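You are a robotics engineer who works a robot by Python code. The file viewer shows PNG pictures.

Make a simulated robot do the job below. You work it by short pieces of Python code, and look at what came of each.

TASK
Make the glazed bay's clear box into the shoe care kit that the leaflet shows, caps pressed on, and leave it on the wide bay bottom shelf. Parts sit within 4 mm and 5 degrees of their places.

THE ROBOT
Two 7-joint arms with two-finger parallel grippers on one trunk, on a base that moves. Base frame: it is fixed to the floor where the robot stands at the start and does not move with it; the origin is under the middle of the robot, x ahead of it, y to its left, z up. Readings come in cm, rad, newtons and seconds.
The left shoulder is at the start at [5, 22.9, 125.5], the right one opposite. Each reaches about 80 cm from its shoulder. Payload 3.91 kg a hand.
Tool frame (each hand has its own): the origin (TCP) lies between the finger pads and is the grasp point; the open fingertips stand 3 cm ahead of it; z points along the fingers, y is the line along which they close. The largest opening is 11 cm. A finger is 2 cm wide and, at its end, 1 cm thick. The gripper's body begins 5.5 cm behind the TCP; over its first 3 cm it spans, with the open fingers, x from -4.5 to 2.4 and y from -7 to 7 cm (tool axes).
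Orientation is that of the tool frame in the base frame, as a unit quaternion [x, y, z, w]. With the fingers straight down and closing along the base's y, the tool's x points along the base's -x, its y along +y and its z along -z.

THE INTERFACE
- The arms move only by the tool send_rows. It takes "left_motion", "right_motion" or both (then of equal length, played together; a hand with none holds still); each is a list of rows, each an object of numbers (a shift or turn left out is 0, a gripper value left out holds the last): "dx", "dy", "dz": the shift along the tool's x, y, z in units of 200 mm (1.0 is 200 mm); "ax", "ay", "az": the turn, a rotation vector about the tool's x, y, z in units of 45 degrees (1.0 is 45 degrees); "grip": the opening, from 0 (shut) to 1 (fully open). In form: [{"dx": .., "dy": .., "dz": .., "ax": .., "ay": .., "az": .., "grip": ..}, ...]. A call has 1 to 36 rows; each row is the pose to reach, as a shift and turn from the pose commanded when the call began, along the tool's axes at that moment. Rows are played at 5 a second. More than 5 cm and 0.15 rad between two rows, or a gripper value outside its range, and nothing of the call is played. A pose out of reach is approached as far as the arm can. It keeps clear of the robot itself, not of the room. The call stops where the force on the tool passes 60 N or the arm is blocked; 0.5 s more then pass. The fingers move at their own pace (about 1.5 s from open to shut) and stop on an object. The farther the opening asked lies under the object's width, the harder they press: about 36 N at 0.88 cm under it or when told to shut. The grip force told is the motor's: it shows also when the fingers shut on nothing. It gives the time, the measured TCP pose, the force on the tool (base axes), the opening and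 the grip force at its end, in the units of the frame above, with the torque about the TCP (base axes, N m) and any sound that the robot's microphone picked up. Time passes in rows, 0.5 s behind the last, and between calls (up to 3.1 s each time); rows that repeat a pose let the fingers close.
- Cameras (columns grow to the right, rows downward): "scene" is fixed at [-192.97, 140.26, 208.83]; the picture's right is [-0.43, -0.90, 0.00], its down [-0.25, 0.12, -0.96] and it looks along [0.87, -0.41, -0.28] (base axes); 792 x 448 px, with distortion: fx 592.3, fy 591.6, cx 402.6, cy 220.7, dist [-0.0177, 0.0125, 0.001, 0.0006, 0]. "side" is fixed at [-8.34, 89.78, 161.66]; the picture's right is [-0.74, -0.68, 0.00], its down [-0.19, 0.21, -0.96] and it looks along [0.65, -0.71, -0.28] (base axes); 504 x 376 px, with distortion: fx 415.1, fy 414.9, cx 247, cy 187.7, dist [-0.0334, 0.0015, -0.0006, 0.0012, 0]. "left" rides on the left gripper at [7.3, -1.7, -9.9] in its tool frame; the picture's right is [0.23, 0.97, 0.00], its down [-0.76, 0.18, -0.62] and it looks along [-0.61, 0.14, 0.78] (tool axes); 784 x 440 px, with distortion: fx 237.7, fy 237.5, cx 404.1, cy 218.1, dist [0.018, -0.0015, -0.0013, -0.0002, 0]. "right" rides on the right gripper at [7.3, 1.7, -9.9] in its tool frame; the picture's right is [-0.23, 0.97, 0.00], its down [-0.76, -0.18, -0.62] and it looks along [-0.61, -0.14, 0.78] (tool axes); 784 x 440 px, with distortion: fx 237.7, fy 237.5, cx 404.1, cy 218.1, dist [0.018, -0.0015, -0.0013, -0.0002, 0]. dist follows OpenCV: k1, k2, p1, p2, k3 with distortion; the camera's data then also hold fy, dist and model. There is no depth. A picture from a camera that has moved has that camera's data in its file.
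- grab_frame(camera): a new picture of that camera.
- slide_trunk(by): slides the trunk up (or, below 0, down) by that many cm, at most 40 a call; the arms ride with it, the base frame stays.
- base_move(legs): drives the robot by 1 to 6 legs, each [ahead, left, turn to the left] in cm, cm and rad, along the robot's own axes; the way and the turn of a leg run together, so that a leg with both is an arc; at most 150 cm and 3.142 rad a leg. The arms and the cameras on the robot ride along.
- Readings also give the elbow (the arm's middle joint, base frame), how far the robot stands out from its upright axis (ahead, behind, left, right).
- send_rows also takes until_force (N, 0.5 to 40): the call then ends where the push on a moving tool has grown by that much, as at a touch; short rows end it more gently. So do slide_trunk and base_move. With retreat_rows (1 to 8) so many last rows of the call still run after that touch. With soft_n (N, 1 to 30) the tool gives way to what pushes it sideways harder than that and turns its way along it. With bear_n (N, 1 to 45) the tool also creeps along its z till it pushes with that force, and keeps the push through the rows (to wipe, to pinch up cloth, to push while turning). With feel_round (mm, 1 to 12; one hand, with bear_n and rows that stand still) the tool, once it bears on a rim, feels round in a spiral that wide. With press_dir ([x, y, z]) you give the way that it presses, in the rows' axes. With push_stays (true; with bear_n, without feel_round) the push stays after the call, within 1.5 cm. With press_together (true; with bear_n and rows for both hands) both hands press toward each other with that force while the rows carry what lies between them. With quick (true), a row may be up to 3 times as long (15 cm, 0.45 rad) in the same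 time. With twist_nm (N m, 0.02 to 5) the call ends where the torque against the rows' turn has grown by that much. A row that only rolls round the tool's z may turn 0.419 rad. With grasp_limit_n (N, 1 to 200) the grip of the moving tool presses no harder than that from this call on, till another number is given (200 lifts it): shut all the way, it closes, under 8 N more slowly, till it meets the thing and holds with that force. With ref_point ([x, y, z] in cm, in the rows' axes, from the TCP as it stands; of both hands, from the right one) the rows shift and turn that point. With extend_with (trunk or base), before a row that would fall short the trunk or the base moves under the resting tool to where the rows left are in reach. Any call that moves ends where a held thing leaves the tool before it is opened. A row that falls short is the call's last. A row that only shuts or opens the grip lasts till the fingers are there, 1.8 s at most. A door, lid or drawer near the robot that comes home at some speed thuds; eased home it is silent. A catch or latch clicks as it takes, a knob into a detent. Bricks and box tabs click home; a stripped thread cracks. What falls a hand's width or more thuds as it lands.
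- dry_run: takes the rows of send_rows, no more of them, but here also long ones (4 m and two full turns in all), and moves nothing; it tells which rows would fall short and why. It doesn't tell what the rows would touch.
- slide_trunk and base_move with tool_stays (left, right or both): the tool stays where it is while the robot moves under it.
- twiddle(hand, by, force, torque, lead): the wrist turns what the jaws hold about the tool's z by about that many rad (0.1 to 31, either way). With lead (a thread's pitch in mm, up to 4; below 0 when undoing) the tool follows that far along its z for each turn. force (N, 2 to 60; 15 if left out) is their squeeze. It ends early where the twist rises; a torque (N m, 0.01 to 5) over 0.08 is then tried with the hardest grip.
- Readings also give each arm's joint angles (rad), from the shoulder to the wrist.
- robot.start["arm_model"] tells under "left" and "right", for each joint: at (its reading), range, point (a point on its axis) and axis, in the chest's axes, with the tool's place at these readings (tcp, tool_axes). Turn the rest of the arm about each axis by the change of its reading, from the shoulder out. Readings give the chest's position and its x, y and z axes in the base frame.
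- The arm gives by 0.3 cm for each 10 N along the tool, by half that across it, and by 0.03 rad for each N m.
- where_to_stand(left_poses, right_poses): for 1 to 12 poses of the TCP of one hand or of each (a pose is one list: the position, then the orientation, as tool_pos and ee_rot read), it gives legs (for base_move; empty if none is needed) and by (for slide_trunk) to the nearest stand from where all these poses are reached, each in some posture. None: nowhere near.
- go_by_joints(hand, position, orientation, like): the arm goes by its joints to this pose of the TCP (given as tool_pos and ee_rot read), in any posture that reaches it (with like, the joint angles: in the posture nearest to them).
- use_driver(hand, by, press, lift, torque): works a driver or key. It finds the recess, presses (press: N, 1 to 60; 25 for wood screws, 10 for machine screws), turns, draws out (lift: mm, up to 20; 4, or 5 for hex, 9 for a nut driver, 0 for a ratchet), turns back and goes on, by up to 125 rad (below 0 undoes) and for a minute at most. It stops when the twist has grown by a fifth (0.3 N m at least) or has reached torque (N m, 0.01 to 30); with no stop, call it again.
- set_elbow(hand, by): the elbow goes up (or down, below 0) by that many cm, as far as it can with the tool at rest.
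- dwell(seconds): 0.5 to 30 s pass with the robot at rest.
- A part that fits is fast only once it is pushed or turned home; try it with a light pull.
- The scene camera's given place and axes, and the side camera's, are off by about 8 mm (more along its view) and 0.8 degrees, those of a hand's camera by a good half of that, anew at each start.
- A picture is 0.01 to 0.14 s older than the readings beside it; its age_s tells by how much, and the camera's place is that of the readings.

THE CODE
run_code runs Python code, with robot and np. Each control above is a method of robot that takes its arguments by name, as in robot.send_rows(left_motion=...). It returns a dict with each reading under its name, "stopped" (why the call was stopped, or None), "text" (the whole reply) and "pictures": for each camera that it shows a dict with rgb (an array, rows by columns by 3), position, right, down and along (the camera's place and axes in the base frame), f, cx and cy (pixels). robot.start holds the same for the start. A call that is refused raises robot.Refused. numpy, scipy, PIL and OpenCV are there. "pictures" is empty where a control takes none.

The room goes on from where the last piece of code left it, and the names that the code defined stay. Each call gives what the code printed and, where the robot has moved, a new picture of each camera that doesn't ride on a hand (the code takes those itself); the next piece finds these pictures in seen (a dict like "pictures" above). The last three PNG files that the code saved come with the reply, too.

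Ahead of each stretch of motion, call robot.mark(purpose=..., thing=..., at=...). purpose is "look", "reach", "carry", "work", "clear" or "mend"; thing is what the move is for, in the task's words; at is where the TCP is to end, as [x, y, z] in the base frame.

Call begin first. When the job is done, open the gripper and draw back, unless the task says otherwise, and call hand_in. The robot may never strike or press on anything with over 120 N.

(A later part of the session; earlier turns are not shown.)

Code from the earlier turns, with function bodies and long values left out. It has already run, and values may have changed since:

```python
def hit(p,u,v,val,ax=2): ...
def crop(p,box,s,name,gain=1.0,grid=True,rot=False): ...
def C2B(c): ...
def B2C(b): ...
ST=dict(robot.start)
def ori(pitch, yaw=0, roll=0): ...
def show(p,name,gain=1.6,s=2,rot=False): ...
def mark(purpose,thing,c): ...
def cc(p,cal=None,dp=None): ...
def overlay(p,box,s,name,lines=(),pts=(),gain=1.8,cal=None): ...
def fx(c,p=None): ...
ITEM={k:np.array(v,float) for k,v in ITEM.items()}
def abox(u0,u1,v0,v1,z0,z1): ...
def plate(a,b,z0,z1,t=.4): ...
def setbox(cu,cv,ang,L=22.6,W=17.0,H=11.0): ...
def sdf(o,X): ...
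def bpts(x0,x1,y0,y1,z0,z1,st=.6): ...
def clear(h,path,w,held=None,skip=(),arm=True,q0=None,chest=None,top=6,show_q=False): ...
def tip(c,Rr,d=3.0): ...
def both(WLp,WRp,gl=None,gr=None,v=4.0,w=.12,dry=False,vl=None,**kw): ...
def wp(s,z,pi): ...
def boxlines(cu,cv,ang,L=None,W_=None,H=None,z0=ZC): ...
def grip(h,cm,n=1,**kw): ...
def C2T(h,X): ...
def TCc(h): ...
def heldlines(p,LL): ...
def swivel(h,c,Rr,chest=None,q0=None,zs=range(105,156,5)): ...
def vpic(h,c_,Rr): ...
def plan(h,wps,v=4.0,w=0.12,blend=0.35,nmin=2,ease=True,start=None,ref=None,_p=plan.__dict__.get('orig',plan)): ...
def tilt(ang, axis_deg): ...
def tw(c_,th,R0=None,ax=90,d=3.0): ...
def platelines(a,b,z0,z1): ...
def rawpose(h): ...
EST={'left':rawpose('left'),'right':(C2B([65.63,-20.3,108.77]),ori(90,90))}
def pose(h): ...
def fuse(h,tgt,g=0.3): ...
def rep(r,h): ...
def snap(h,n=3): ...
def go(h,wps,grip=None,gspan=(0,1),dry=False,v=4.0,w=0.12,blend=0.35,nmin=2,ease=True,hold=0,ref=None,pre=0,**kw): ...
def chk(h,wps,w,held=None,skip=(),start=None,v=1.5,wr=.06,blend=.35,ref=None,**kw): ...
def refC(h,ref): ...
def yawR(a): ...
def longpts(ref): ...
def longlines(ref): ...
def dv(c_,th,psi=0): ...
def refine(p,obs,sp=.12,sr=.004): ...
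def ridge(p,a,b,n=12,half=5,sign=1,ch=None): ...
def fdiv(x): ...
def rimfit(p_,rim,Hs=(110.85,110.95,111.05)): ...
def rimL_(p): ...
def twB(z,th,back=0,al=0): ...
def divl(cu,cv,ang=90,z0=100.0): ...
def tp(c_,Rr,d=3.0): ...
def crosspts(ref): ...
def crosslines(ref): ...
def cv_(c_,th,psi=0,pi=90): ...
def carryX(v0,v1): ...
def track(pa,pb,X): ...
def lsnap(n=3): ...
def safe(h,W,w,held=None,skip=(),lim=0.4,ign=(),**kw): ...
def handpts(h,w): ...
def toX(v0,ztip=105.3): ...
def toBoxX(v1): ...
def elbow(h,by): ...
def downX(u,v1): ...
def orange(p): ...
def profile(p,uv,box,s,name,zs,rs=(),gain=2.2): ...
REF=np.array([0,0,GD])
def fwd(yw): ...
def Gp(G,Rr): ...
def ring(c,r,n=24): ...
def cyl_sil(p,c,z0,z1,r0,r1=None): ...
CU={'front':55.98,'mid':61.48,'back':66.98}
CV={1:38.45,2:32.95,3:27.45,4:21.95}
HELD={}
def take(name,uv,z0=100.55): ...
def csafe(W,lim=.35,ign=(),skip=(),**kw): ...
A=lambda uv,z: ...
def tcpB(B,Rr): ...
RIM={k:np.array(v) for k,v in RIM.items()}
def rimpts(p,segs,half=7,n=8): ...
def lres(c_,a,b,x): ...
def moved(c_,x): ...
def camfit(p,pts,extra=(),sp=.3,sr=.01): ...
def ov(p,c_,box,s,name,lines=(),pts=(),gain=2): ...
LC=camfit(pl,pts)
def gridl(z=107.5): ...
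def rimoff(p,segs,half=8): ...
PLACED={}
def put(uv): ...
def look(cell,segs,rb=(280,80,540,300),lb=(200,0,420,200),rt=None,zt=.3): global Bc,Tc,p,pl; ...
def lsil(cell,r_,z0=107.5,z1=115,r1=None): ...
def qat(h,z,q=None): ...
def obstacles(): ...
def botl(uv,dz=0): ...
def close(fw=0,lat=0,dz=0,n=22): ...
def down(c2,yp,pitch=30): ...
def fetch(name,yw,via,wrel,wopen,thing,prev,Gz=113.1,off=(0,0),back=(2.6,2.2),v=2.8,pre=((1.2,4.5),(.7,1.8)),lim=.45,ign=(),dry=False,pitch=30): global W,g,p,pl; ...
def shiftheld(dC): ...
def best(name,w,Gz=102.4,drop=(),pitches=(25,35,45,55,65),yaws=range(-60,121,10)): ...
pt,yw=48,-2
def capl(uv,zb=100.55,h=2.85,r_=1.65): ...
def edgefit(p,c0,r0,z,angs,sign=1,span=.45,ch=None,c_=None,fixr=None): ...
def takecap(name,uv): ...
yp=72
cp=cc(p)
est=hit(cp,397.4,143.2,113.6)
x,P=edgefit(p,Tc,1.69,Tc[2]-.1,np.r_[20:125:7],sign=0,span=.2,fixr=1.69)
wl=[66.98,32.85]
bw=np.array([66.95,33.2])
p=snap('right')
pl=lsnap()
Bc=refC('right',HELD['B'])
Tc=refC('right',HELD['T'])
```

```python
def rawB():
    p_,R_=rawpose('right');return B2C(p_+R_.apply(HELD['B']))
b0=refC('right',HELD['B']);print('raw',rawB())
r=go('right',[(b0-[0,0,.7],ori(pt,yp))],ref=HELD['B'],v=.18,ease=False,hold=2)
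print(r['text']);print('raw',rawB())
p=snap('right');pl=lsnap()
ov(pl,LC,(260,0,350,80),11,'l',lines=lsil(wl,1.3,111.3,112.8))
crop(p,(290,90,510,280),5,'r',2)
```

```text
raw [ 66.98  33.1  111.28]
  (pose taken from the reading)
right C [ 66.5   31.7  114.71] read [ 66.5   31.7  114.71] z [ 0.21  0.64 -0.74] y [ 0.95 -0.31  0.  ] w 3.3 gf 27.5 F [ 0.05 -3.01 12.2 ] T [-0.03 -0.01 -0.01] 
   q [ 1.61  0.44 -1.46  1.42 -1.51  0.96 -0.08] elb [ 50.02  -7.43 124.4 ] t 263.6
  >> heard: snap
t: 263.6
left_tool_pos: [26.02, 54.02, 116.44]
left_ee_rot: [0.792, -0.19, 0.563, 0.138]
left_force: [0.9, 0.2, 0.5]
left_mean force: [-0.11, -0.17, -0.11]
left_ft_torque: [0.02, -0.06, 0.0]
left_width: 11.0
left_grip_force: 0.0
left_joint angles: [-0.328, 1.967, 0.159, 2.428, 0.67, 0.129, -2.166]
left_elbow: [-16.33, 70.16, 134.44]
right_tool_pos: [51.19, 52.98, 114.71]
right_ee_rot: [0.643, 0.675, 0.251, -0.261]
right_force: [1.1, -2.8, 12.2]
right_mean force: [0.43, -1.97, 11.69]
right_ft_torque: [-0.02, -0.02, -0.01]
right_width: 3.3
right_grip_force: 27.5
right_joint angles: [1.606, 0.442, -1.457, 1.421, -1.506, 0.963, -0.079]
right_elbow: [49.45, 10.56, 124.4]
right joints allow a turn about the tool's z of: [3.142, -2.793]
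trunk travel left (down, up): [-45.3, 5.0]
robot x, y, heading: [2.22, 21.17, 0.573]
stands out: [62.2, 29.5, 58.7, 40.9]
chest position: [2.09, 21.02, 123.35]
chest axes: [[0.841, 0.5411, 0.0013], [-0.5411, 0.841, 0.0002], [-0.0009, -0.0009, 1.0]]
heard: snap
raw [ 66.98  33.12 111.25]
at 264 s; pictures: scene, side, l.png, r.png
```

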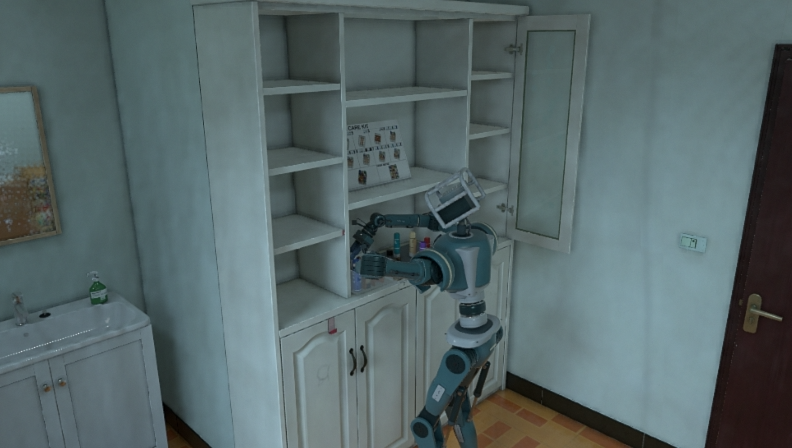

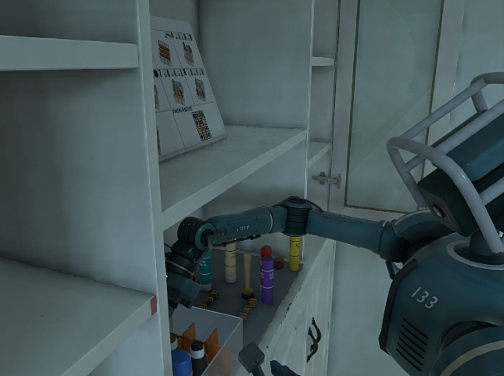

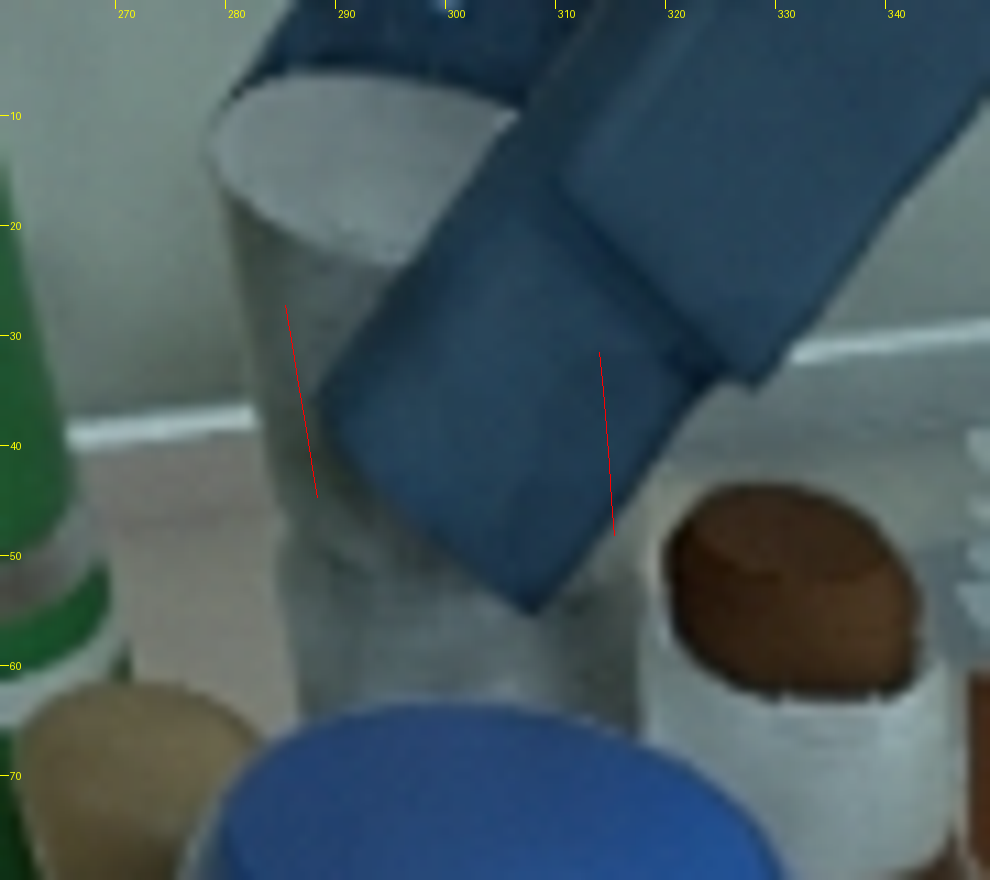

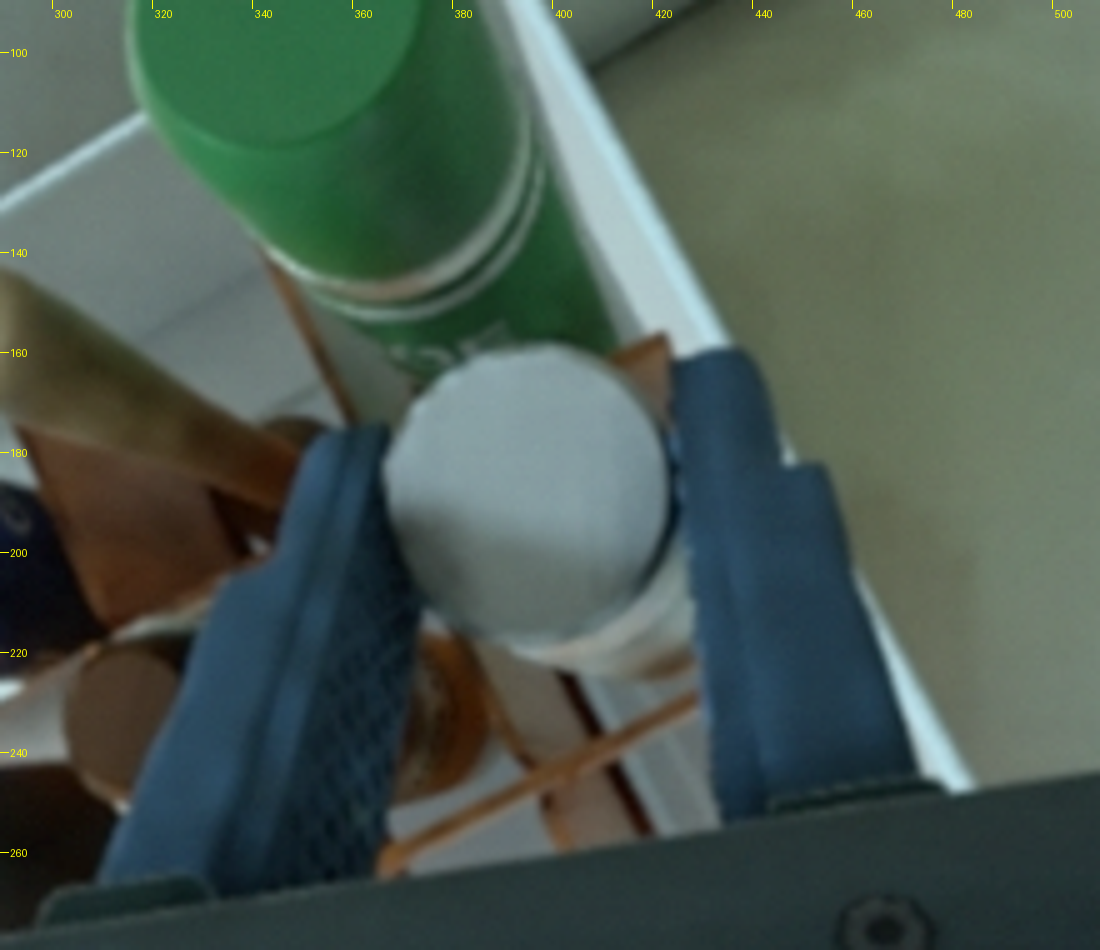

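```python
EST['right']=(C2B(tcpB(b0-[0,0,.7],ori(pt,yp))),ori(pt,yp))
def capput(name,uv): ITEM[name]=np.array([uv[0],uv[1],114.15,1.7])
capput('capW',PLACED['white']+[0,-.1])
g=refC('right',REF)+[0,0,.68];it=ITEM['yellow'];yw=8;G=A(it,112.7)
st=(Gp(g,ori(pt,yp)),ori(pt,yp))
W=[(g-1.6*fwd(yp)+[0,0,2.8],ori(pt,yp)),(A([61,15],118.5),ori(38,62)),(A([55,-8],118.5),ori(30,35)),(G-1.6*fwd(yw)+[0,0,4.3],ori(30,yw+2)),(G-.9*fwd(yw)+[0,0,1.6],ori(30,yw)),(G,ori(30,yw))]
safe('right',W[:1],4.3,ref=REF,lim=.1,start=st)
safe('right',W,4.8,ref=REF,lim=.3,start=st,ign=('finger-capW',))
```

```text
  clear: finger-capW 0.4@0, finger-brown_n 0.8@0, finger-white_n 0.8@0, finger-brown_t 0.9@0, finger-white_t 1.1@0, finger-white_s 1.3@0, finger-brown_s 1.4@0, finger-box2 1.4@0, finger-white 1.7@0, finger-brown 1.7@0, finger-green 2.1@0, finger-brush1 3.5@0 | ik 0.00 [ 1.65  0.48 -1.43  1.45 -1.47  1.02 -0.07]
 | ik 0.00 [ 1.65  0.48 -1.43  1.45 -1.47  1.02 -0.07]
  clear: finger-brown_n 0.6@0, finger-brown_t 0.6@0, finger-capW 0.6@0, finger-yellow 0.9@45, finger-white_n 1.1@0, finger-white_t 1.3@0, finger-brown_s 1.3@0, finger-white_s 1.5@0, finger-box2 1.5@0, finger-brown 1.8@0, finger-white 1.8@0, finger-green 2.2@0 | ik 0.00 [ 1.62  2.28 -1.6   2.24 -1.65  0.56  0.07]
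 | ik 0.00 [ 1.62  2.28 -1.6   2.24 -1.65  0.56  0.07]
at 264 s; pictures: none, as the robot has not moved
```

```python
mark('clear','white cap',Gp(*W[0]))
go('right',[st],grip=4.3,gspan=(.99,1),hold=1,nmin=2,ease=False,v=.4)
mark('reach','yellow tube',Gp(*W[-1]))
go('right',W,grip=4.8,gspan=(.3,1),ref=REF,v=3.4)
g=refC('right',REF);print(g);p=snap('right');pl=lsnap()
overlay(p,(300,100,520,290),5,'r',lines=[ring(A(g,113.3),1.5)]+capl(ITEM['capB'],r_=1.7)+cyl_sil(p,g,100.9,113.3,1.5),gain=2)
ov(pl,LC,(250,0,410,130),6,'l',lines=lsil([CU['back'],CV[2]],1.7,111.3,114)+lsil([CU['back'],CV[2]],1.8,108,110.3))
```

```text
right C [ 66.51  31.79 114.67] read [ 66.55  31.84 114.51] z [ 0.21  0.64 -0.74] y [ 0.95 -0.31  0.  ] w 4.31 gf 0.1 F [ 0.42 -0.58  0.4 ] T [-0.01 -0.01  0.  ] 
   q [ 1.61  0.44 -1.46  1.41 -1.5   0.97 -0.08] elb [ 49.95  -7.28 124.48] t 264.5
right C [ 52.38 -25.05 113.72] read [ 52.43 -25.02 113.65] z [ 0.86  0.12 -0.5 ] y [ 0.14 -0.99  0.  ] w 4.78 gf 0.1 F [ 0.68  0.39 -0.9 ] T [-0.   -0.04  0.01] 
   q [ 1.49  2.29 -1.53  2.24 -1.6   0.48  0.07] elb [  6.23 -30.6  124.51] t 269.4
[ 54.18 -24.8  112.67]
at 269 s; pictures: scene, side, r.png, l.png
```

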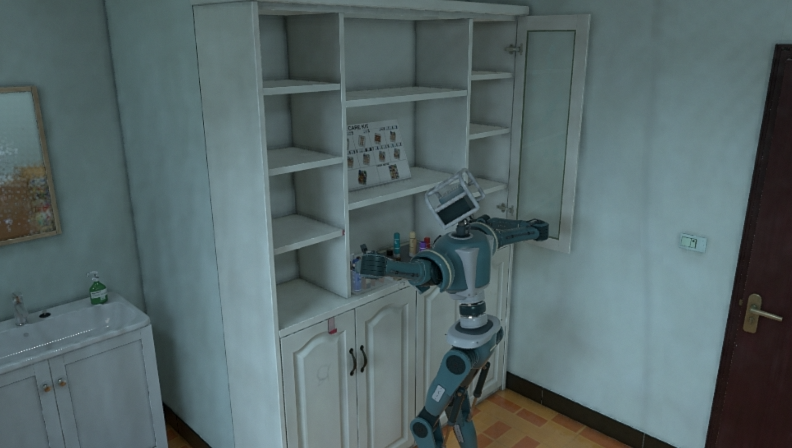

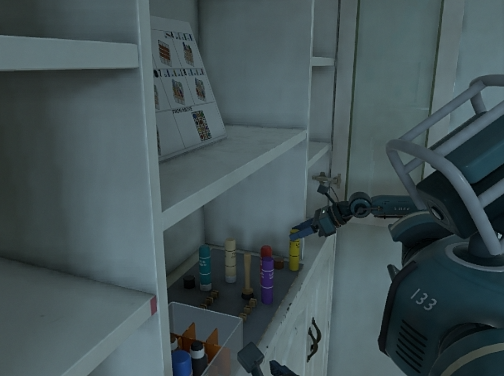

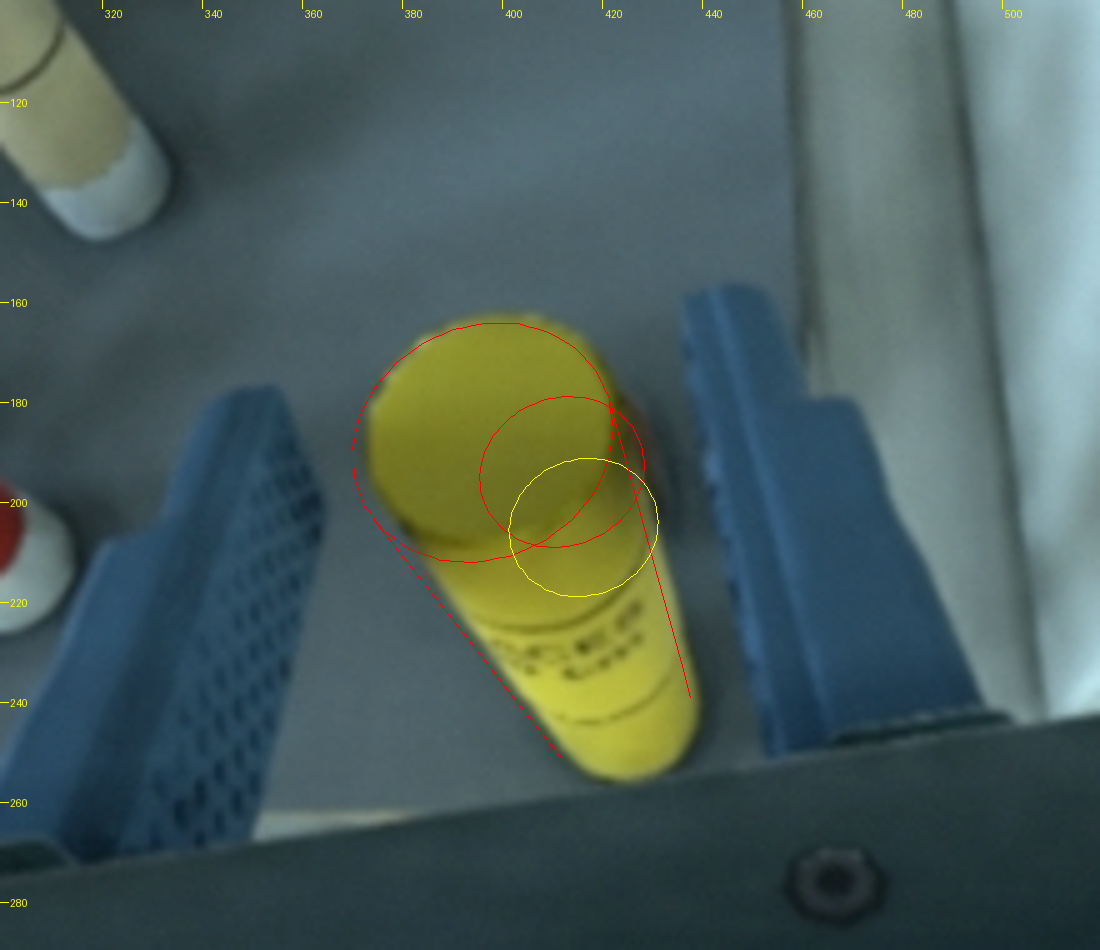

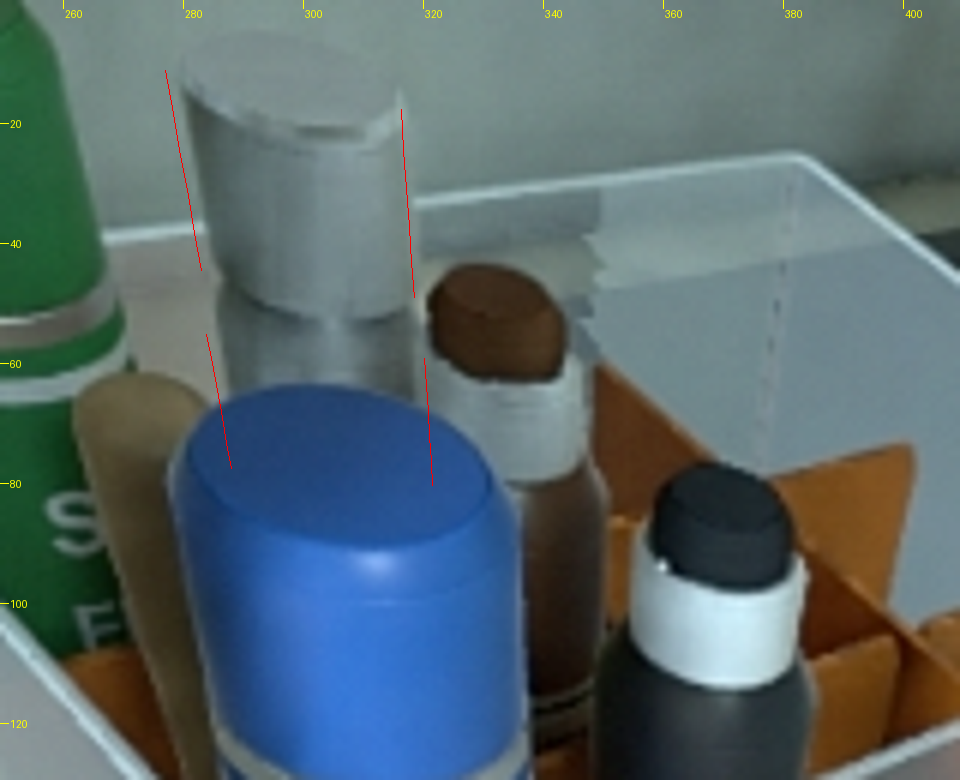

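```python
grip('right',0,grasp_limit_n=20)
p=snap('right');g=refC('right',REF);uv=g[:2]+.12*fwd(8)[:2]
overlay(p,(330,130,470,280),6,'r',lines=[ring(A(uv,113.3),1.45)]+cyl_sil(p,uv,100.9,113.3,1.45),gain=2)
assert 2.6<ST['right_width']<3.1
take('yellow',uv);y2=np.array([57.0,-16.6]);R0=ori(30,8)
W=[(A(uv+[-.1,.3],101.7),R0),(A([54.9,-20],102),R0),(A(y2,101.6),R0),(A(y2,100.85),R0)]
csafe(W,lim=.6)
mark('carry','yellow tube',tcpB(A(y2,100.55),R0))
go('right',W,ref=HELD['B'],v=1.6)
go('right',[(A(y2,100.2),R0)],ref=HELD['B'],v=.25,ease=False,until_force=2.5)
print(refC('right',HELD['B']));p=snap('right');show(p,'r2',gain=2,s=1.6)
```

```text
right C [ 52.38 -25.05 113.72] read [ 52.36 -25.1  113.77] z [ 0.86  0.12 -0.5 ] y [ 0.14 -0.99  0.  ] w 2.8 gf 20.3 F [ 0.19 -0.07  0.1 ] T [-0.   -0.06  0.02] 
   q [ 1.49  2.28 -1.52  2.24 -1.6   0.48  0.07] elb [  6.23 -30.6  124.51] t 270.8
  clear: held-mat 0.3@8, held-counter 0.8@8, held-capB 1.2@1, finger-red 2.7@8, held-red 3.8@7, rail-rwall 4.7@0, finger-rwall 5.3@0, cam-rwall 6.2@0, held-rwall 6.9@0, rail-red 7.8@8, cam-gshelf 8.1@0, finger-purple 8.3@8 | ik 0.00 [ 1.57  2.09 -1.55  2.4  -2.13  0.65  0.68]
 | ik 0.00 [ 1.57  2.09 -1.55  2.4  -2.13  0.65  0.68]
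right C [ 55.06 -16.88 114.  ] read [ 55.   -16.88 113.94] z [ 0.86  0.12 -0.5 ] y [ 0.14 -0.99  0.  ] w 2.81 gf 20.9 F [-0.14 -0.37  0.1 ] T [-0.02  0.02 -0.02] 
   q [ 1.52  2.09 -1.51  2.4  -2.13  0.63  0.69] elb [ 11.92 -32.57 123.53] t 272.9
right C [ 55.05 -16.87 113.74] read [ 55.01 -16.84 113.74] z [ 0.86  0.12 -0.5 ] y [ 0.14 -0.99  0.  ] w 2.81 gf 20.6 F [ 0.26 -0.74  1.1 ] T [0.01 0.02 0.01] 
   q [ 1.52  2.09 -1.52  2.4  -2.15  0.63  0.7 ] elb [ 11.92 -32.57 123.53] t 274.1
  >> stopped in row 3 (right hand): the force on the tool changed by as much as was asked; the commanded pose now lies on the row's line, as far along as the tool got
[ 56.97 -16.6  100.57]
at 274 s; pictures: scene, side, r.png, r2.png
```

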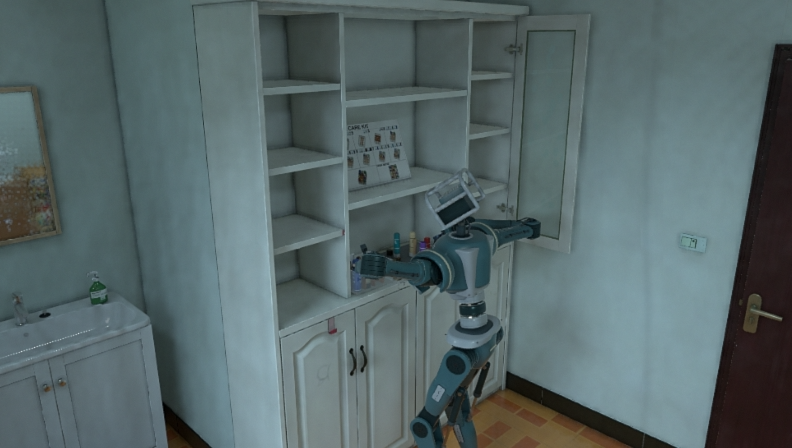

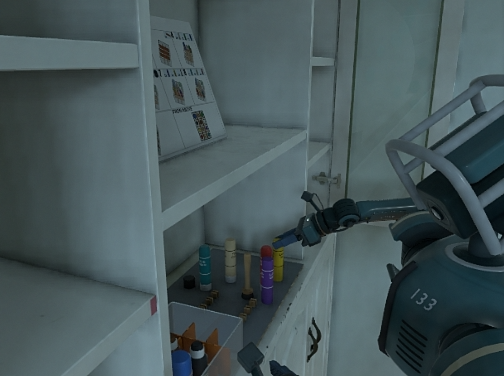

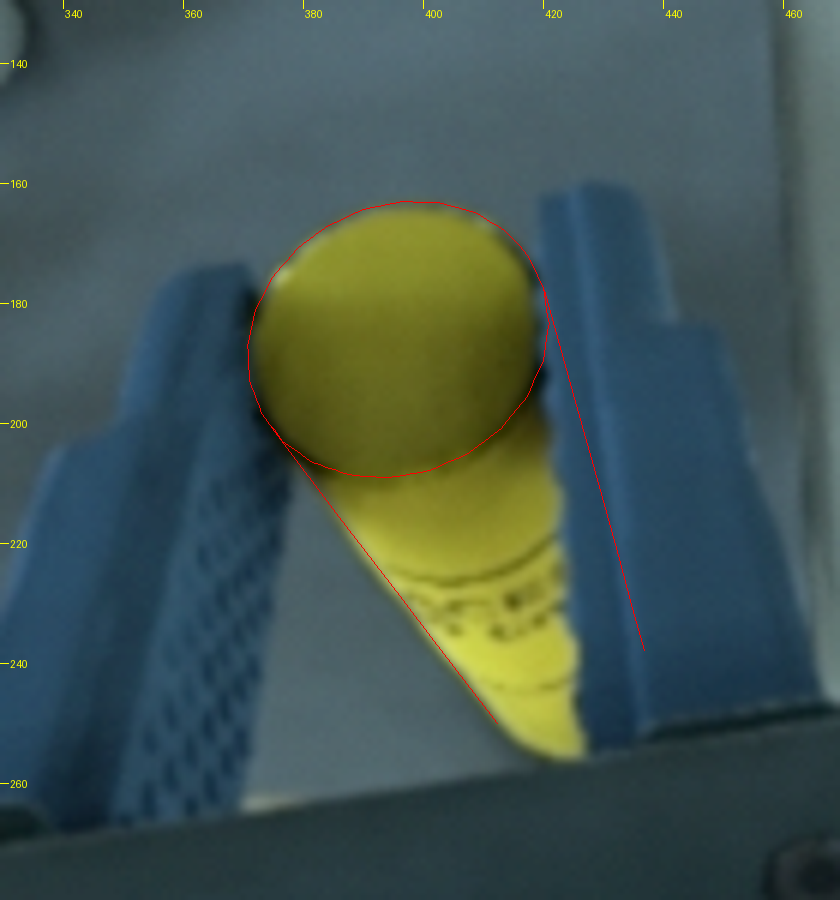

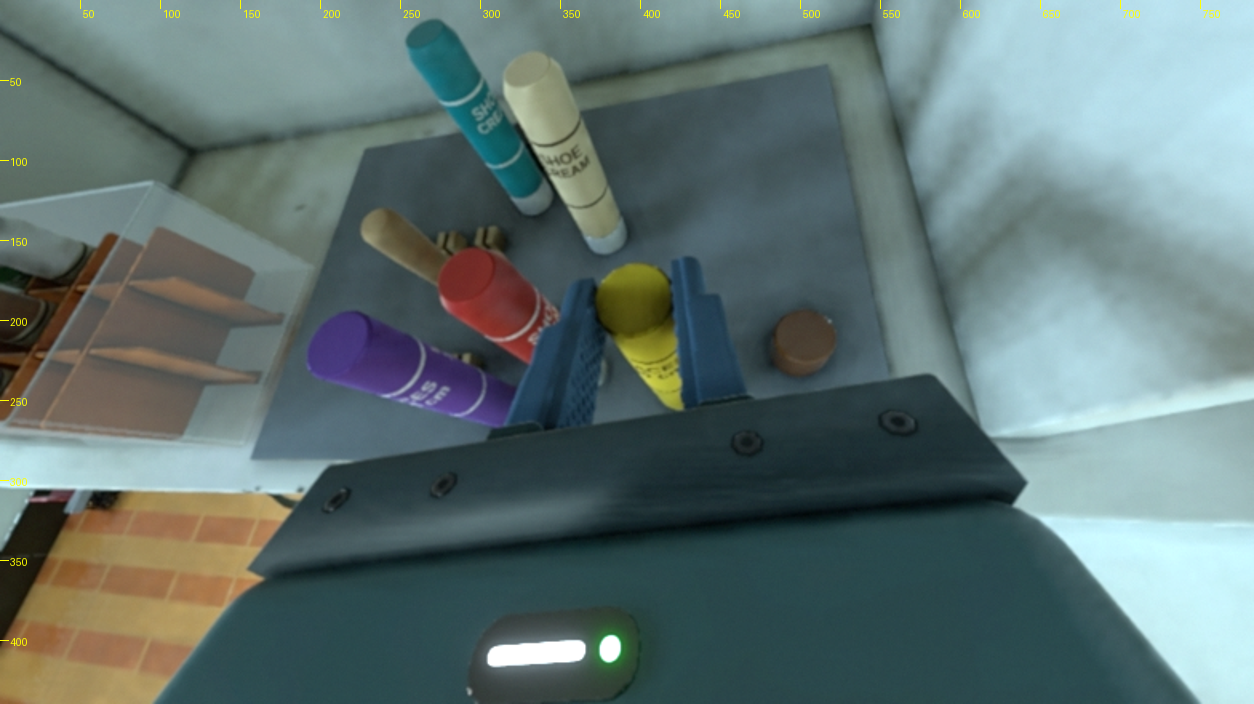

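```python
ITEM['yellow']=np.array([56.95,-16.6,113.3,1.45])
cb=hit(cc(p),504,211.5,103.35);print(cb)
ch=p['rgb'].astype(np.float32);x,P=edgefit(p,cb,1.69,103.3,np.r_[-110:30:10],ch=ch[...,0]-ch[...,2],fixr=1.69)
assert np.linalg.norm(x[:2]-[58.65,-23.9])<.6
ITEM['capB']=np.array([x[0],x[1],103.4,1.7])
fetch('capB',8,[(A([53.2,-20.5],112.5),ori(36,8)),(A([55,-24.4],108),ori(45,8))],4.4,5.2,'brown cap','yellow tube',Gz=102.45,back=(3.6,1.0),pre=((.9,2.2),),pitch=48,v=2.0,lim=.5)
overlay(p,(330,130,470,250),7,'r',lines=capl(g,r_=1.69),gain=2)
ch=p['rgb'].astype(np.float32);x,P=edgefit(p,g,1.69,103.3,np.r_[-50:130:10],ch=ch[...,0]-ch[...,2],fixr=1.69);print(x[:2]-g[:2])
```

```text
[ 58.95 -24.27 103.35]
circle [ 59.1  -24.14   1.69] sd 0.038
  clear: finger-yellow 0.7@0, finger-red 2.0@0, rail-yellow 6.6@0, ctrl-yellow 7.3@0, finger-purple 7.6@0, rail-red 8.2@0, finger-capB 8.7@0, finger-brush2 8.8@0, rail-purple 9.5@0, flange-yellow 9.6@0, ctrl-red 10.0@0, rail-rwall 10.4@0 | ik 0.00 [ 1.49  2.24 -1.48  2.48 -2.02  0.59  0.6 ]
 | ik 0.00 [ 1.49  2.24 -1.48  2.48 -2.02  0.59  0.6 ]
  clear: finger-mat 0.6@15, finger-capB 0.9@14, finger-counter 1.1@15, finger-yellow 1.1@0, finger-red 1.7@0, rail-yellow 1.8@15, rail-rwall 2.6@14, finger-rwall 3.8@13, cam-rwall 4.1@10, ctrl-mat 4.9@15, flange-rwall 5.0@15, ctrl-counter 5.3@15 | ik 0.00 [ 1.31  1.93 -1.55  2.03 -1.8   0.61  0.3 ]
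 | ik 0.00 [ 1.31  1.93 -1.55  2.03 -1.8   0.61  0.3 ]
right C [ 55.05 -16.87 113.74] read [ 55.01 -16.83 113.74] z [ 0.86  0.12 -0.5 ] y [ 0.14 -0.99  0.  ] w 4.4 gf 0.0 F [-0.3  -0.53 -0.2 ] T [ 0.01 -0.05  0.  ] 
   q [ 1.52  2.09 -1.52  2.4  -2.15  0.63  0.7 ] elb [ 11.92 -32.57 123.53] t 274.6
right C [ 57.71 -24.35 104.03] read [ 57.71 -24.39 104.06] z [ 0.66  0.09 -0.74] y [ 0.14 -0.99 -0.  ] w 5.18 gf 0.0 F [-0.84 -0.54  0.5 ] T [-0.02 -0.   -0.03] 
   q [ 1.24  1.94 -1.5   2.04 -1.77  0.59  0.29] elb [ 16.58 -33.09 125.87] t 277.4
[ 59.1  -24.15 102.46]
circle [ 59.   -24.2    1.69] sd 0.024
[-0.11 -0.05]
at 277 s; pictures: scene, side, r.png
```

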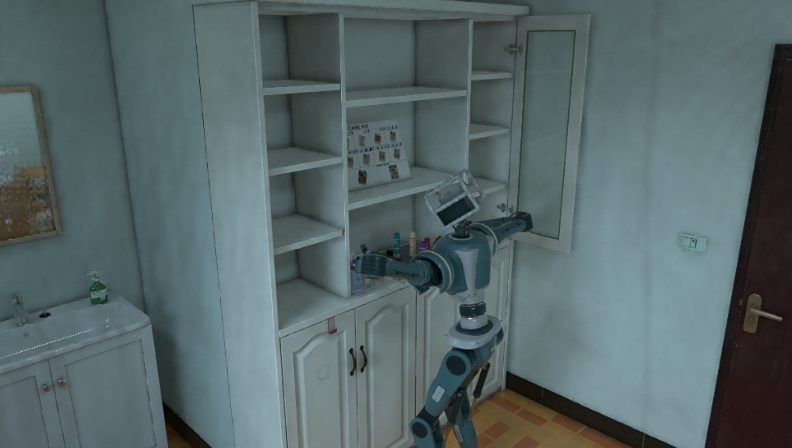

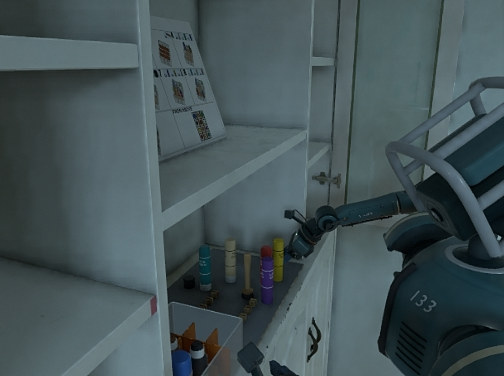

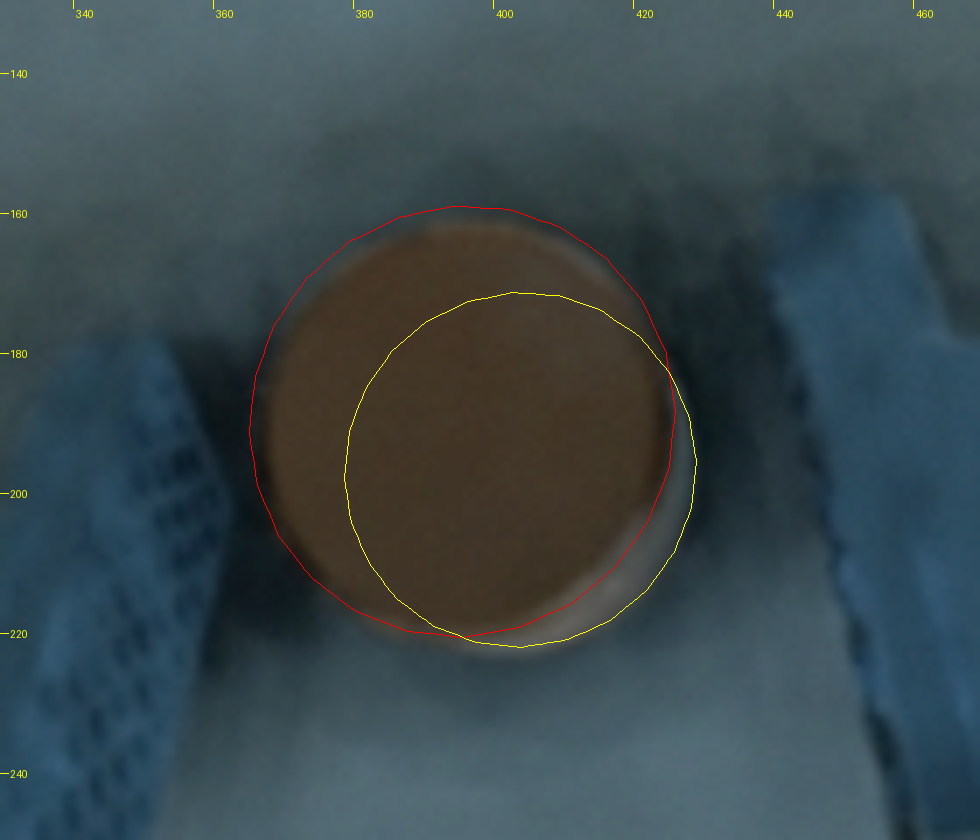

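```python
grip('right',0,grasp_limit_n=30)
p=snap('right');g=refC('right',REF)
ch=p['rgb'].astype(np.float32);x,P=edgefit(p,g,1.69,103.3,np.r_[-40:60:7],ch=ch[...,0]-ch[...,2],fixr=1.69,span=.3);print(x[:2]-g[:2])
uv=x[:2];assert np.linalg.norm(uv-g[:2])<.25 and 3.2<ST['right_width']<3.4
overlay(p,(330,130,470,250),6,'r2',lines=capl(uv,r_=1.69),gain=2)
takecap('capB',uv);pt=48;yp=72;bw=np.array([61.5,33.25]);S=A(bw-4.0*fwd(yp)[:2],114.3)
W=[(A(uv+[-.2,0],110),ori(pt,9)),(A([58.3,-21.5],115.6),ori(pt,16)),(A([58,-5],115.8),ori(pt,40)),(A([58.5,15],115.3),ori(pt,63)),(S,ori(pt,yp))]
csafe(W+[(A(bw,114.2),ori(pt,yp))],lim=.4,ign=('finger-mat',))
mark('carry','brown cap',tcpB(A(bw,113.2),ori(pt,yp)))
go('right',W,ref=HELD['B'],v=3.0,w=.11)
p=snap('right');pl=lsnap();Bc=refC('right',HELD['B']);Tc=refC('right',HELD['T']);print(Bc,Tc)
pts=rimoff(p,[('back',.2,.5),('left',.25,.4)])
ov(p,cc(p),(330,100,470,240),7,'r',lines=[ring(Tc-[0,0,.1],1.69),ring(A(bw,113.6),.75),(ring(A(bw,112.8),1.25),(0,255,255))]+list(RIM.values())+gridl(),pts=pts)
```

```text
right C [ 57.71 -24.35 104.03] read [ 57.7  -24.38 104.05] z [ 0.66  0.09 -0.74] y [ 0.14 -0.99 -0.  ] w 3.25 gf 27.5 F [-0.44 -0.05  0.5 ] T [ 0.01 -0.    0.02] 
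   q [ 1.24  1.94 -1.5   2.04 -1.77  0.59  0.29] elb [ 16.58 -33.09 125.87] t 278.4
circle [ 59.02 -24.19   1.69] sd 0.023
[-0.08 -0.04]
  clear: held-brown_t 0.6@46, held-mat 0.8@0, finger-brown_t 1.2@48, held-counter 1.3@0, held-brown_n 1.4@48, finger-mat 1.4@0, finger-capW 1.5@48, rail-yellow 1.8@0, finger-counter 1.9@0, finger-brown_n 1.9@48, finger-black_t 2.0@46, held-red 2.1@16 | ik 0.00 [ 1.52  0.44 -1.21  1.62 -1.69  1.18  0.13]
 | ik 0.00 [ 1.52  0.44 -1.21  1.62 -1.69  1.18  0.13]
right C [ 59.82  28.22 117.78] read [ 59.79  28.25 117.79] z [ 0.21  0.64 -0.74] y [ 0.95 -0.31  0.  ] w 3.27 gf 28.4 F [ 0.48  0.14 -0.1 ] T [ 0.02 -0.01 -0.02] 
   q [ 1.52  0.57 -1.21  1.76 -1.65  1.18  0.14] elb [ 49.03 -11.15 121.94] t 283.7
[ 60.25  29.46 114.3 ] [ 60.25  29.46 117.15]
rim offsets {'back': (0.07, 0.0), 'left': (0.13, 0.01)}
at 284 s; pictures: scene, side, r2.png, r.png
```

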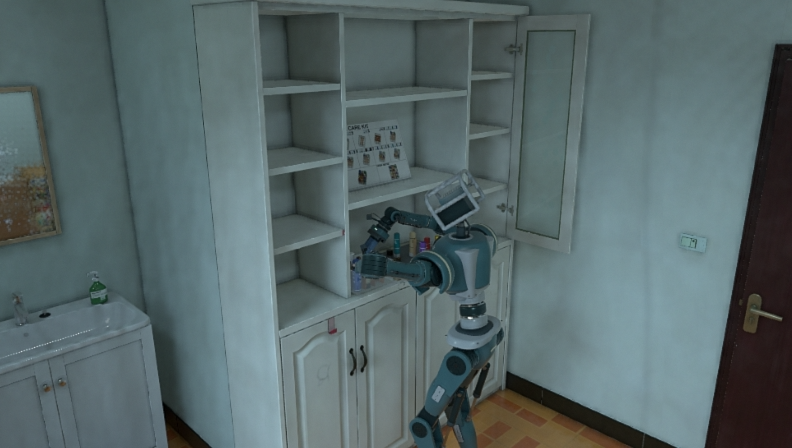

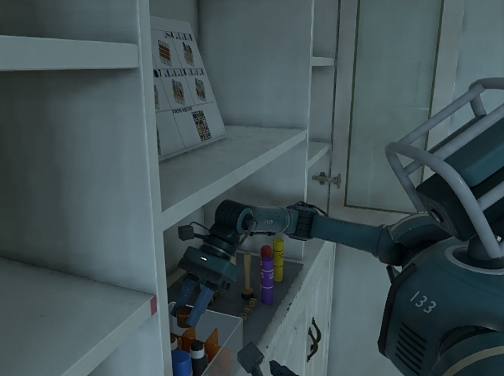

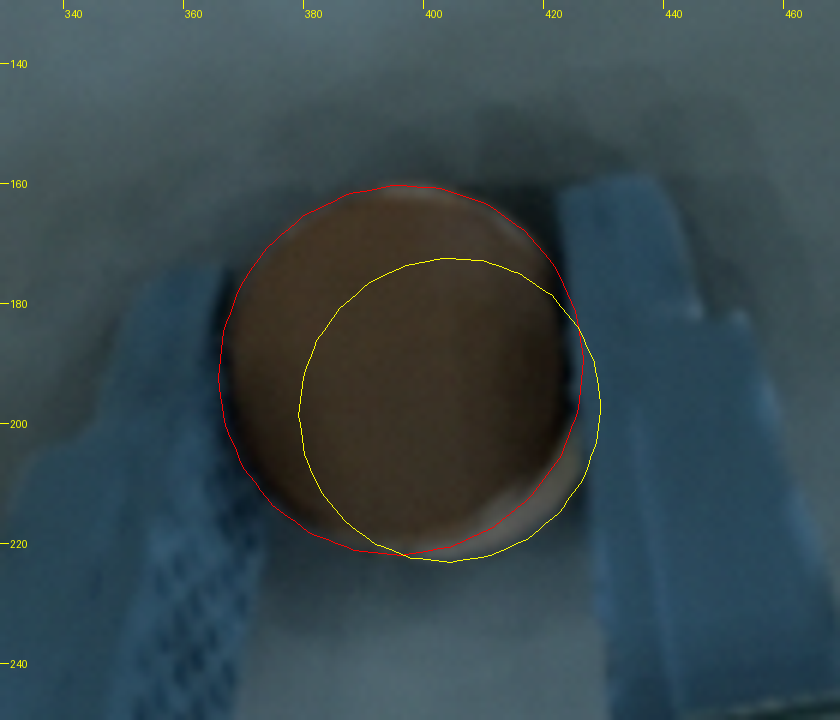

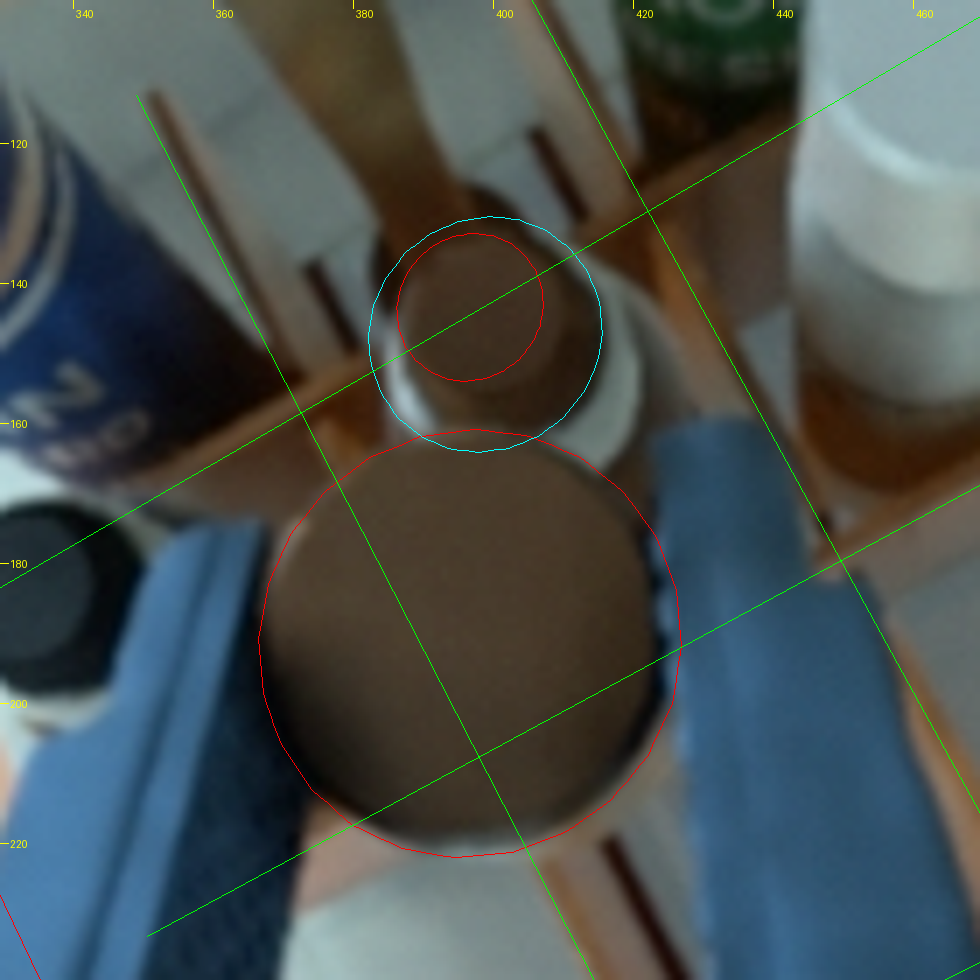

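```python
est=hit(cc(p),399.2,145.4,113.6);print(est)
shiftheld(.03*fwd(yp+90))
bw=est[:2]+[-.02,.08]
go('right',[(A(bw,114.2),ori(pt,yp)),(A(bw,113.1),ori(pt,yp))],ref=HELD['B'],v=1.0,blend=.3)
p=snap('right');pl=lsnap();Bc=refC('right',HELD['B']);Tc=refC('right',HELD['T']);print(Bc,Tc)
pts=rimoff(p,[('back',.2,.5),('left',.25,.4)])
wl=[61.56,32.97]
ov(pl,LC,(290,10,380,100),11,'l',lines=lsil(wl,1.25,111.3,112.8)+lsil(wl,1.68,113.5,116))
```

```text
[ 61.6   33.03 113.6 ]
right C [ 61.17  31.86 116.57] read [ 61.17  31.88 116.55] z [ 0.21  0.64 -0.74] y [ 0.95 -0.31  0.  ] w 3.27 gf 28.1 F [-1.1  0.2  0.3] T [-0.02 -0.02  0.  ] 
   q [ 1.51  0.46 -1.24  1.63 -1.69  1.15  0.12] elb [ 49.82  -8.28 121.44] t 285.3
[ 61.58  33.12 113.09] [ 61.57  33.12 115.94]
rim offsets {'back': (-0.09, 0.27), 'left': (0.28, 0.0)}
at 285 s; pictures: scene, side, l.png
```

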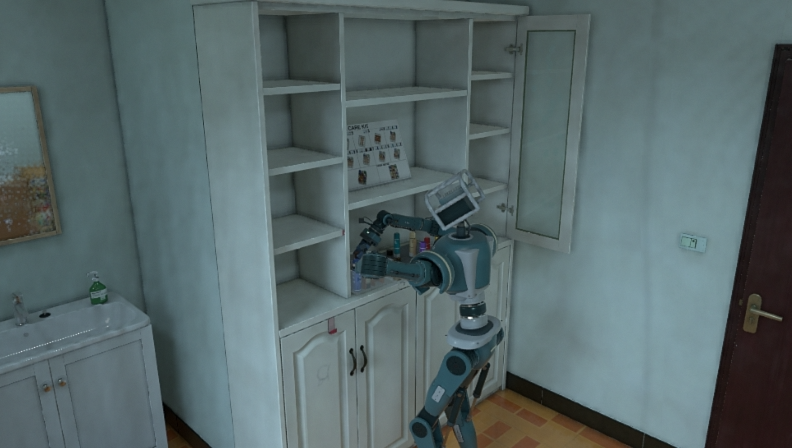

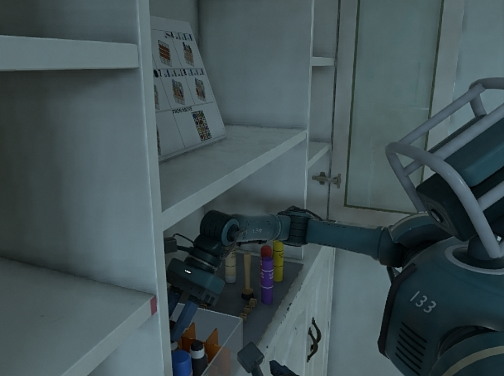

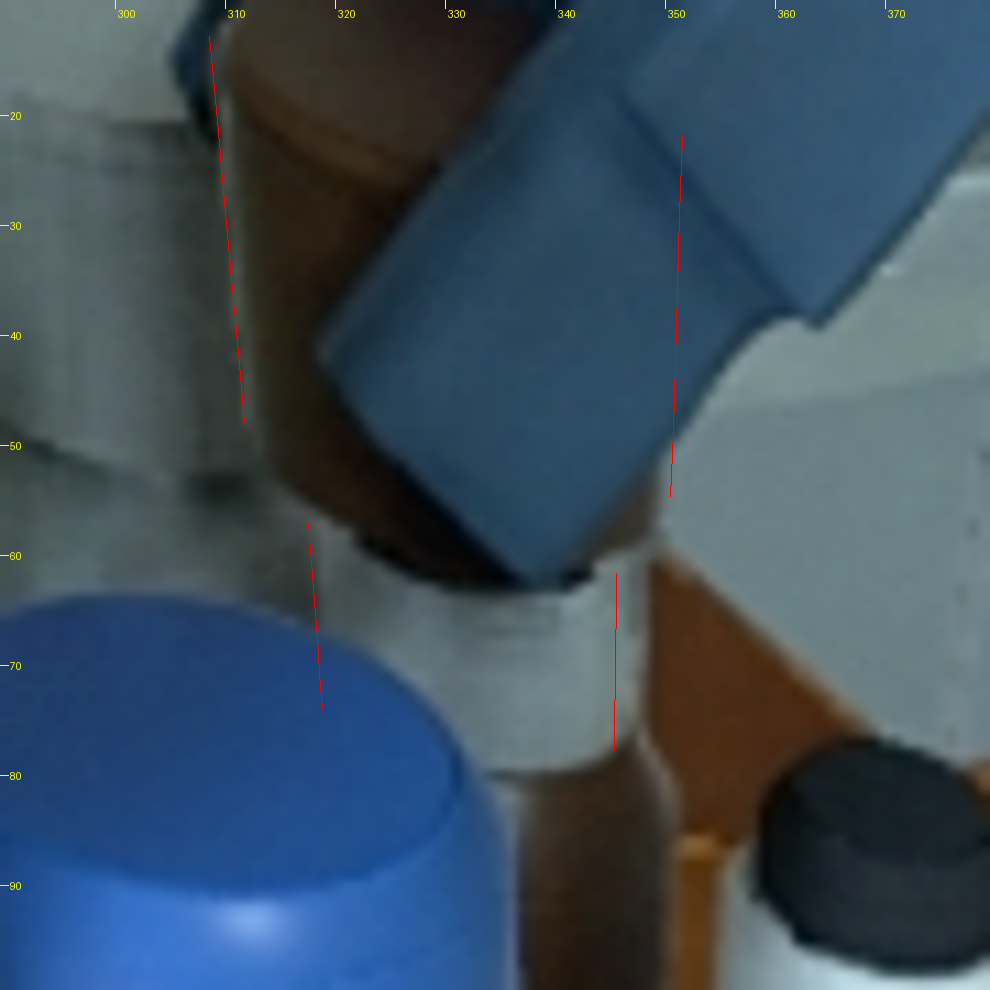

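```python
bw=Bc[:2]+[-.09,0]
mark('work','brown cap',tcpB(A(bw,111.2),ori(pt,yp)))
r=go('right',[(A(bw,112.85),ori(pt,yp)),(A(bw,110.55),ori(pt,yp))],ref=HELD['B'],v=.28,ease=False,until_force=16,hold=1)
print(r['stopped'],rawB())
p=snap('right');pl=lsnap()
ov(pl,LC,(290,10,380,100),11,'l',lines=lsil(wl,1.25,111.3,112.8))
crop(p,(290,90,510,280),5,'r',2)
```

```text
(pose taken from the reading)
right C [ 60.89  31.78 114.68] read [ 60.89  31.78 114.68] z [ 0.22  0.64 -0.73] y [ 0.95 -0.31  0.01] w 3.27 gf 28.2 F [ 0.94 -0.35 10.  ] T [ 0.09 -0.05  0.02] 
   q [ 1.47  0.47 -1.25  1.66 -1.73  1.11  0.13] elb [ 49.54  -8.2  120.31] t 287.7
None [ 61.33  33.07 111.22]
at 288 s; pictures: scene, side, l.png, r.png
```

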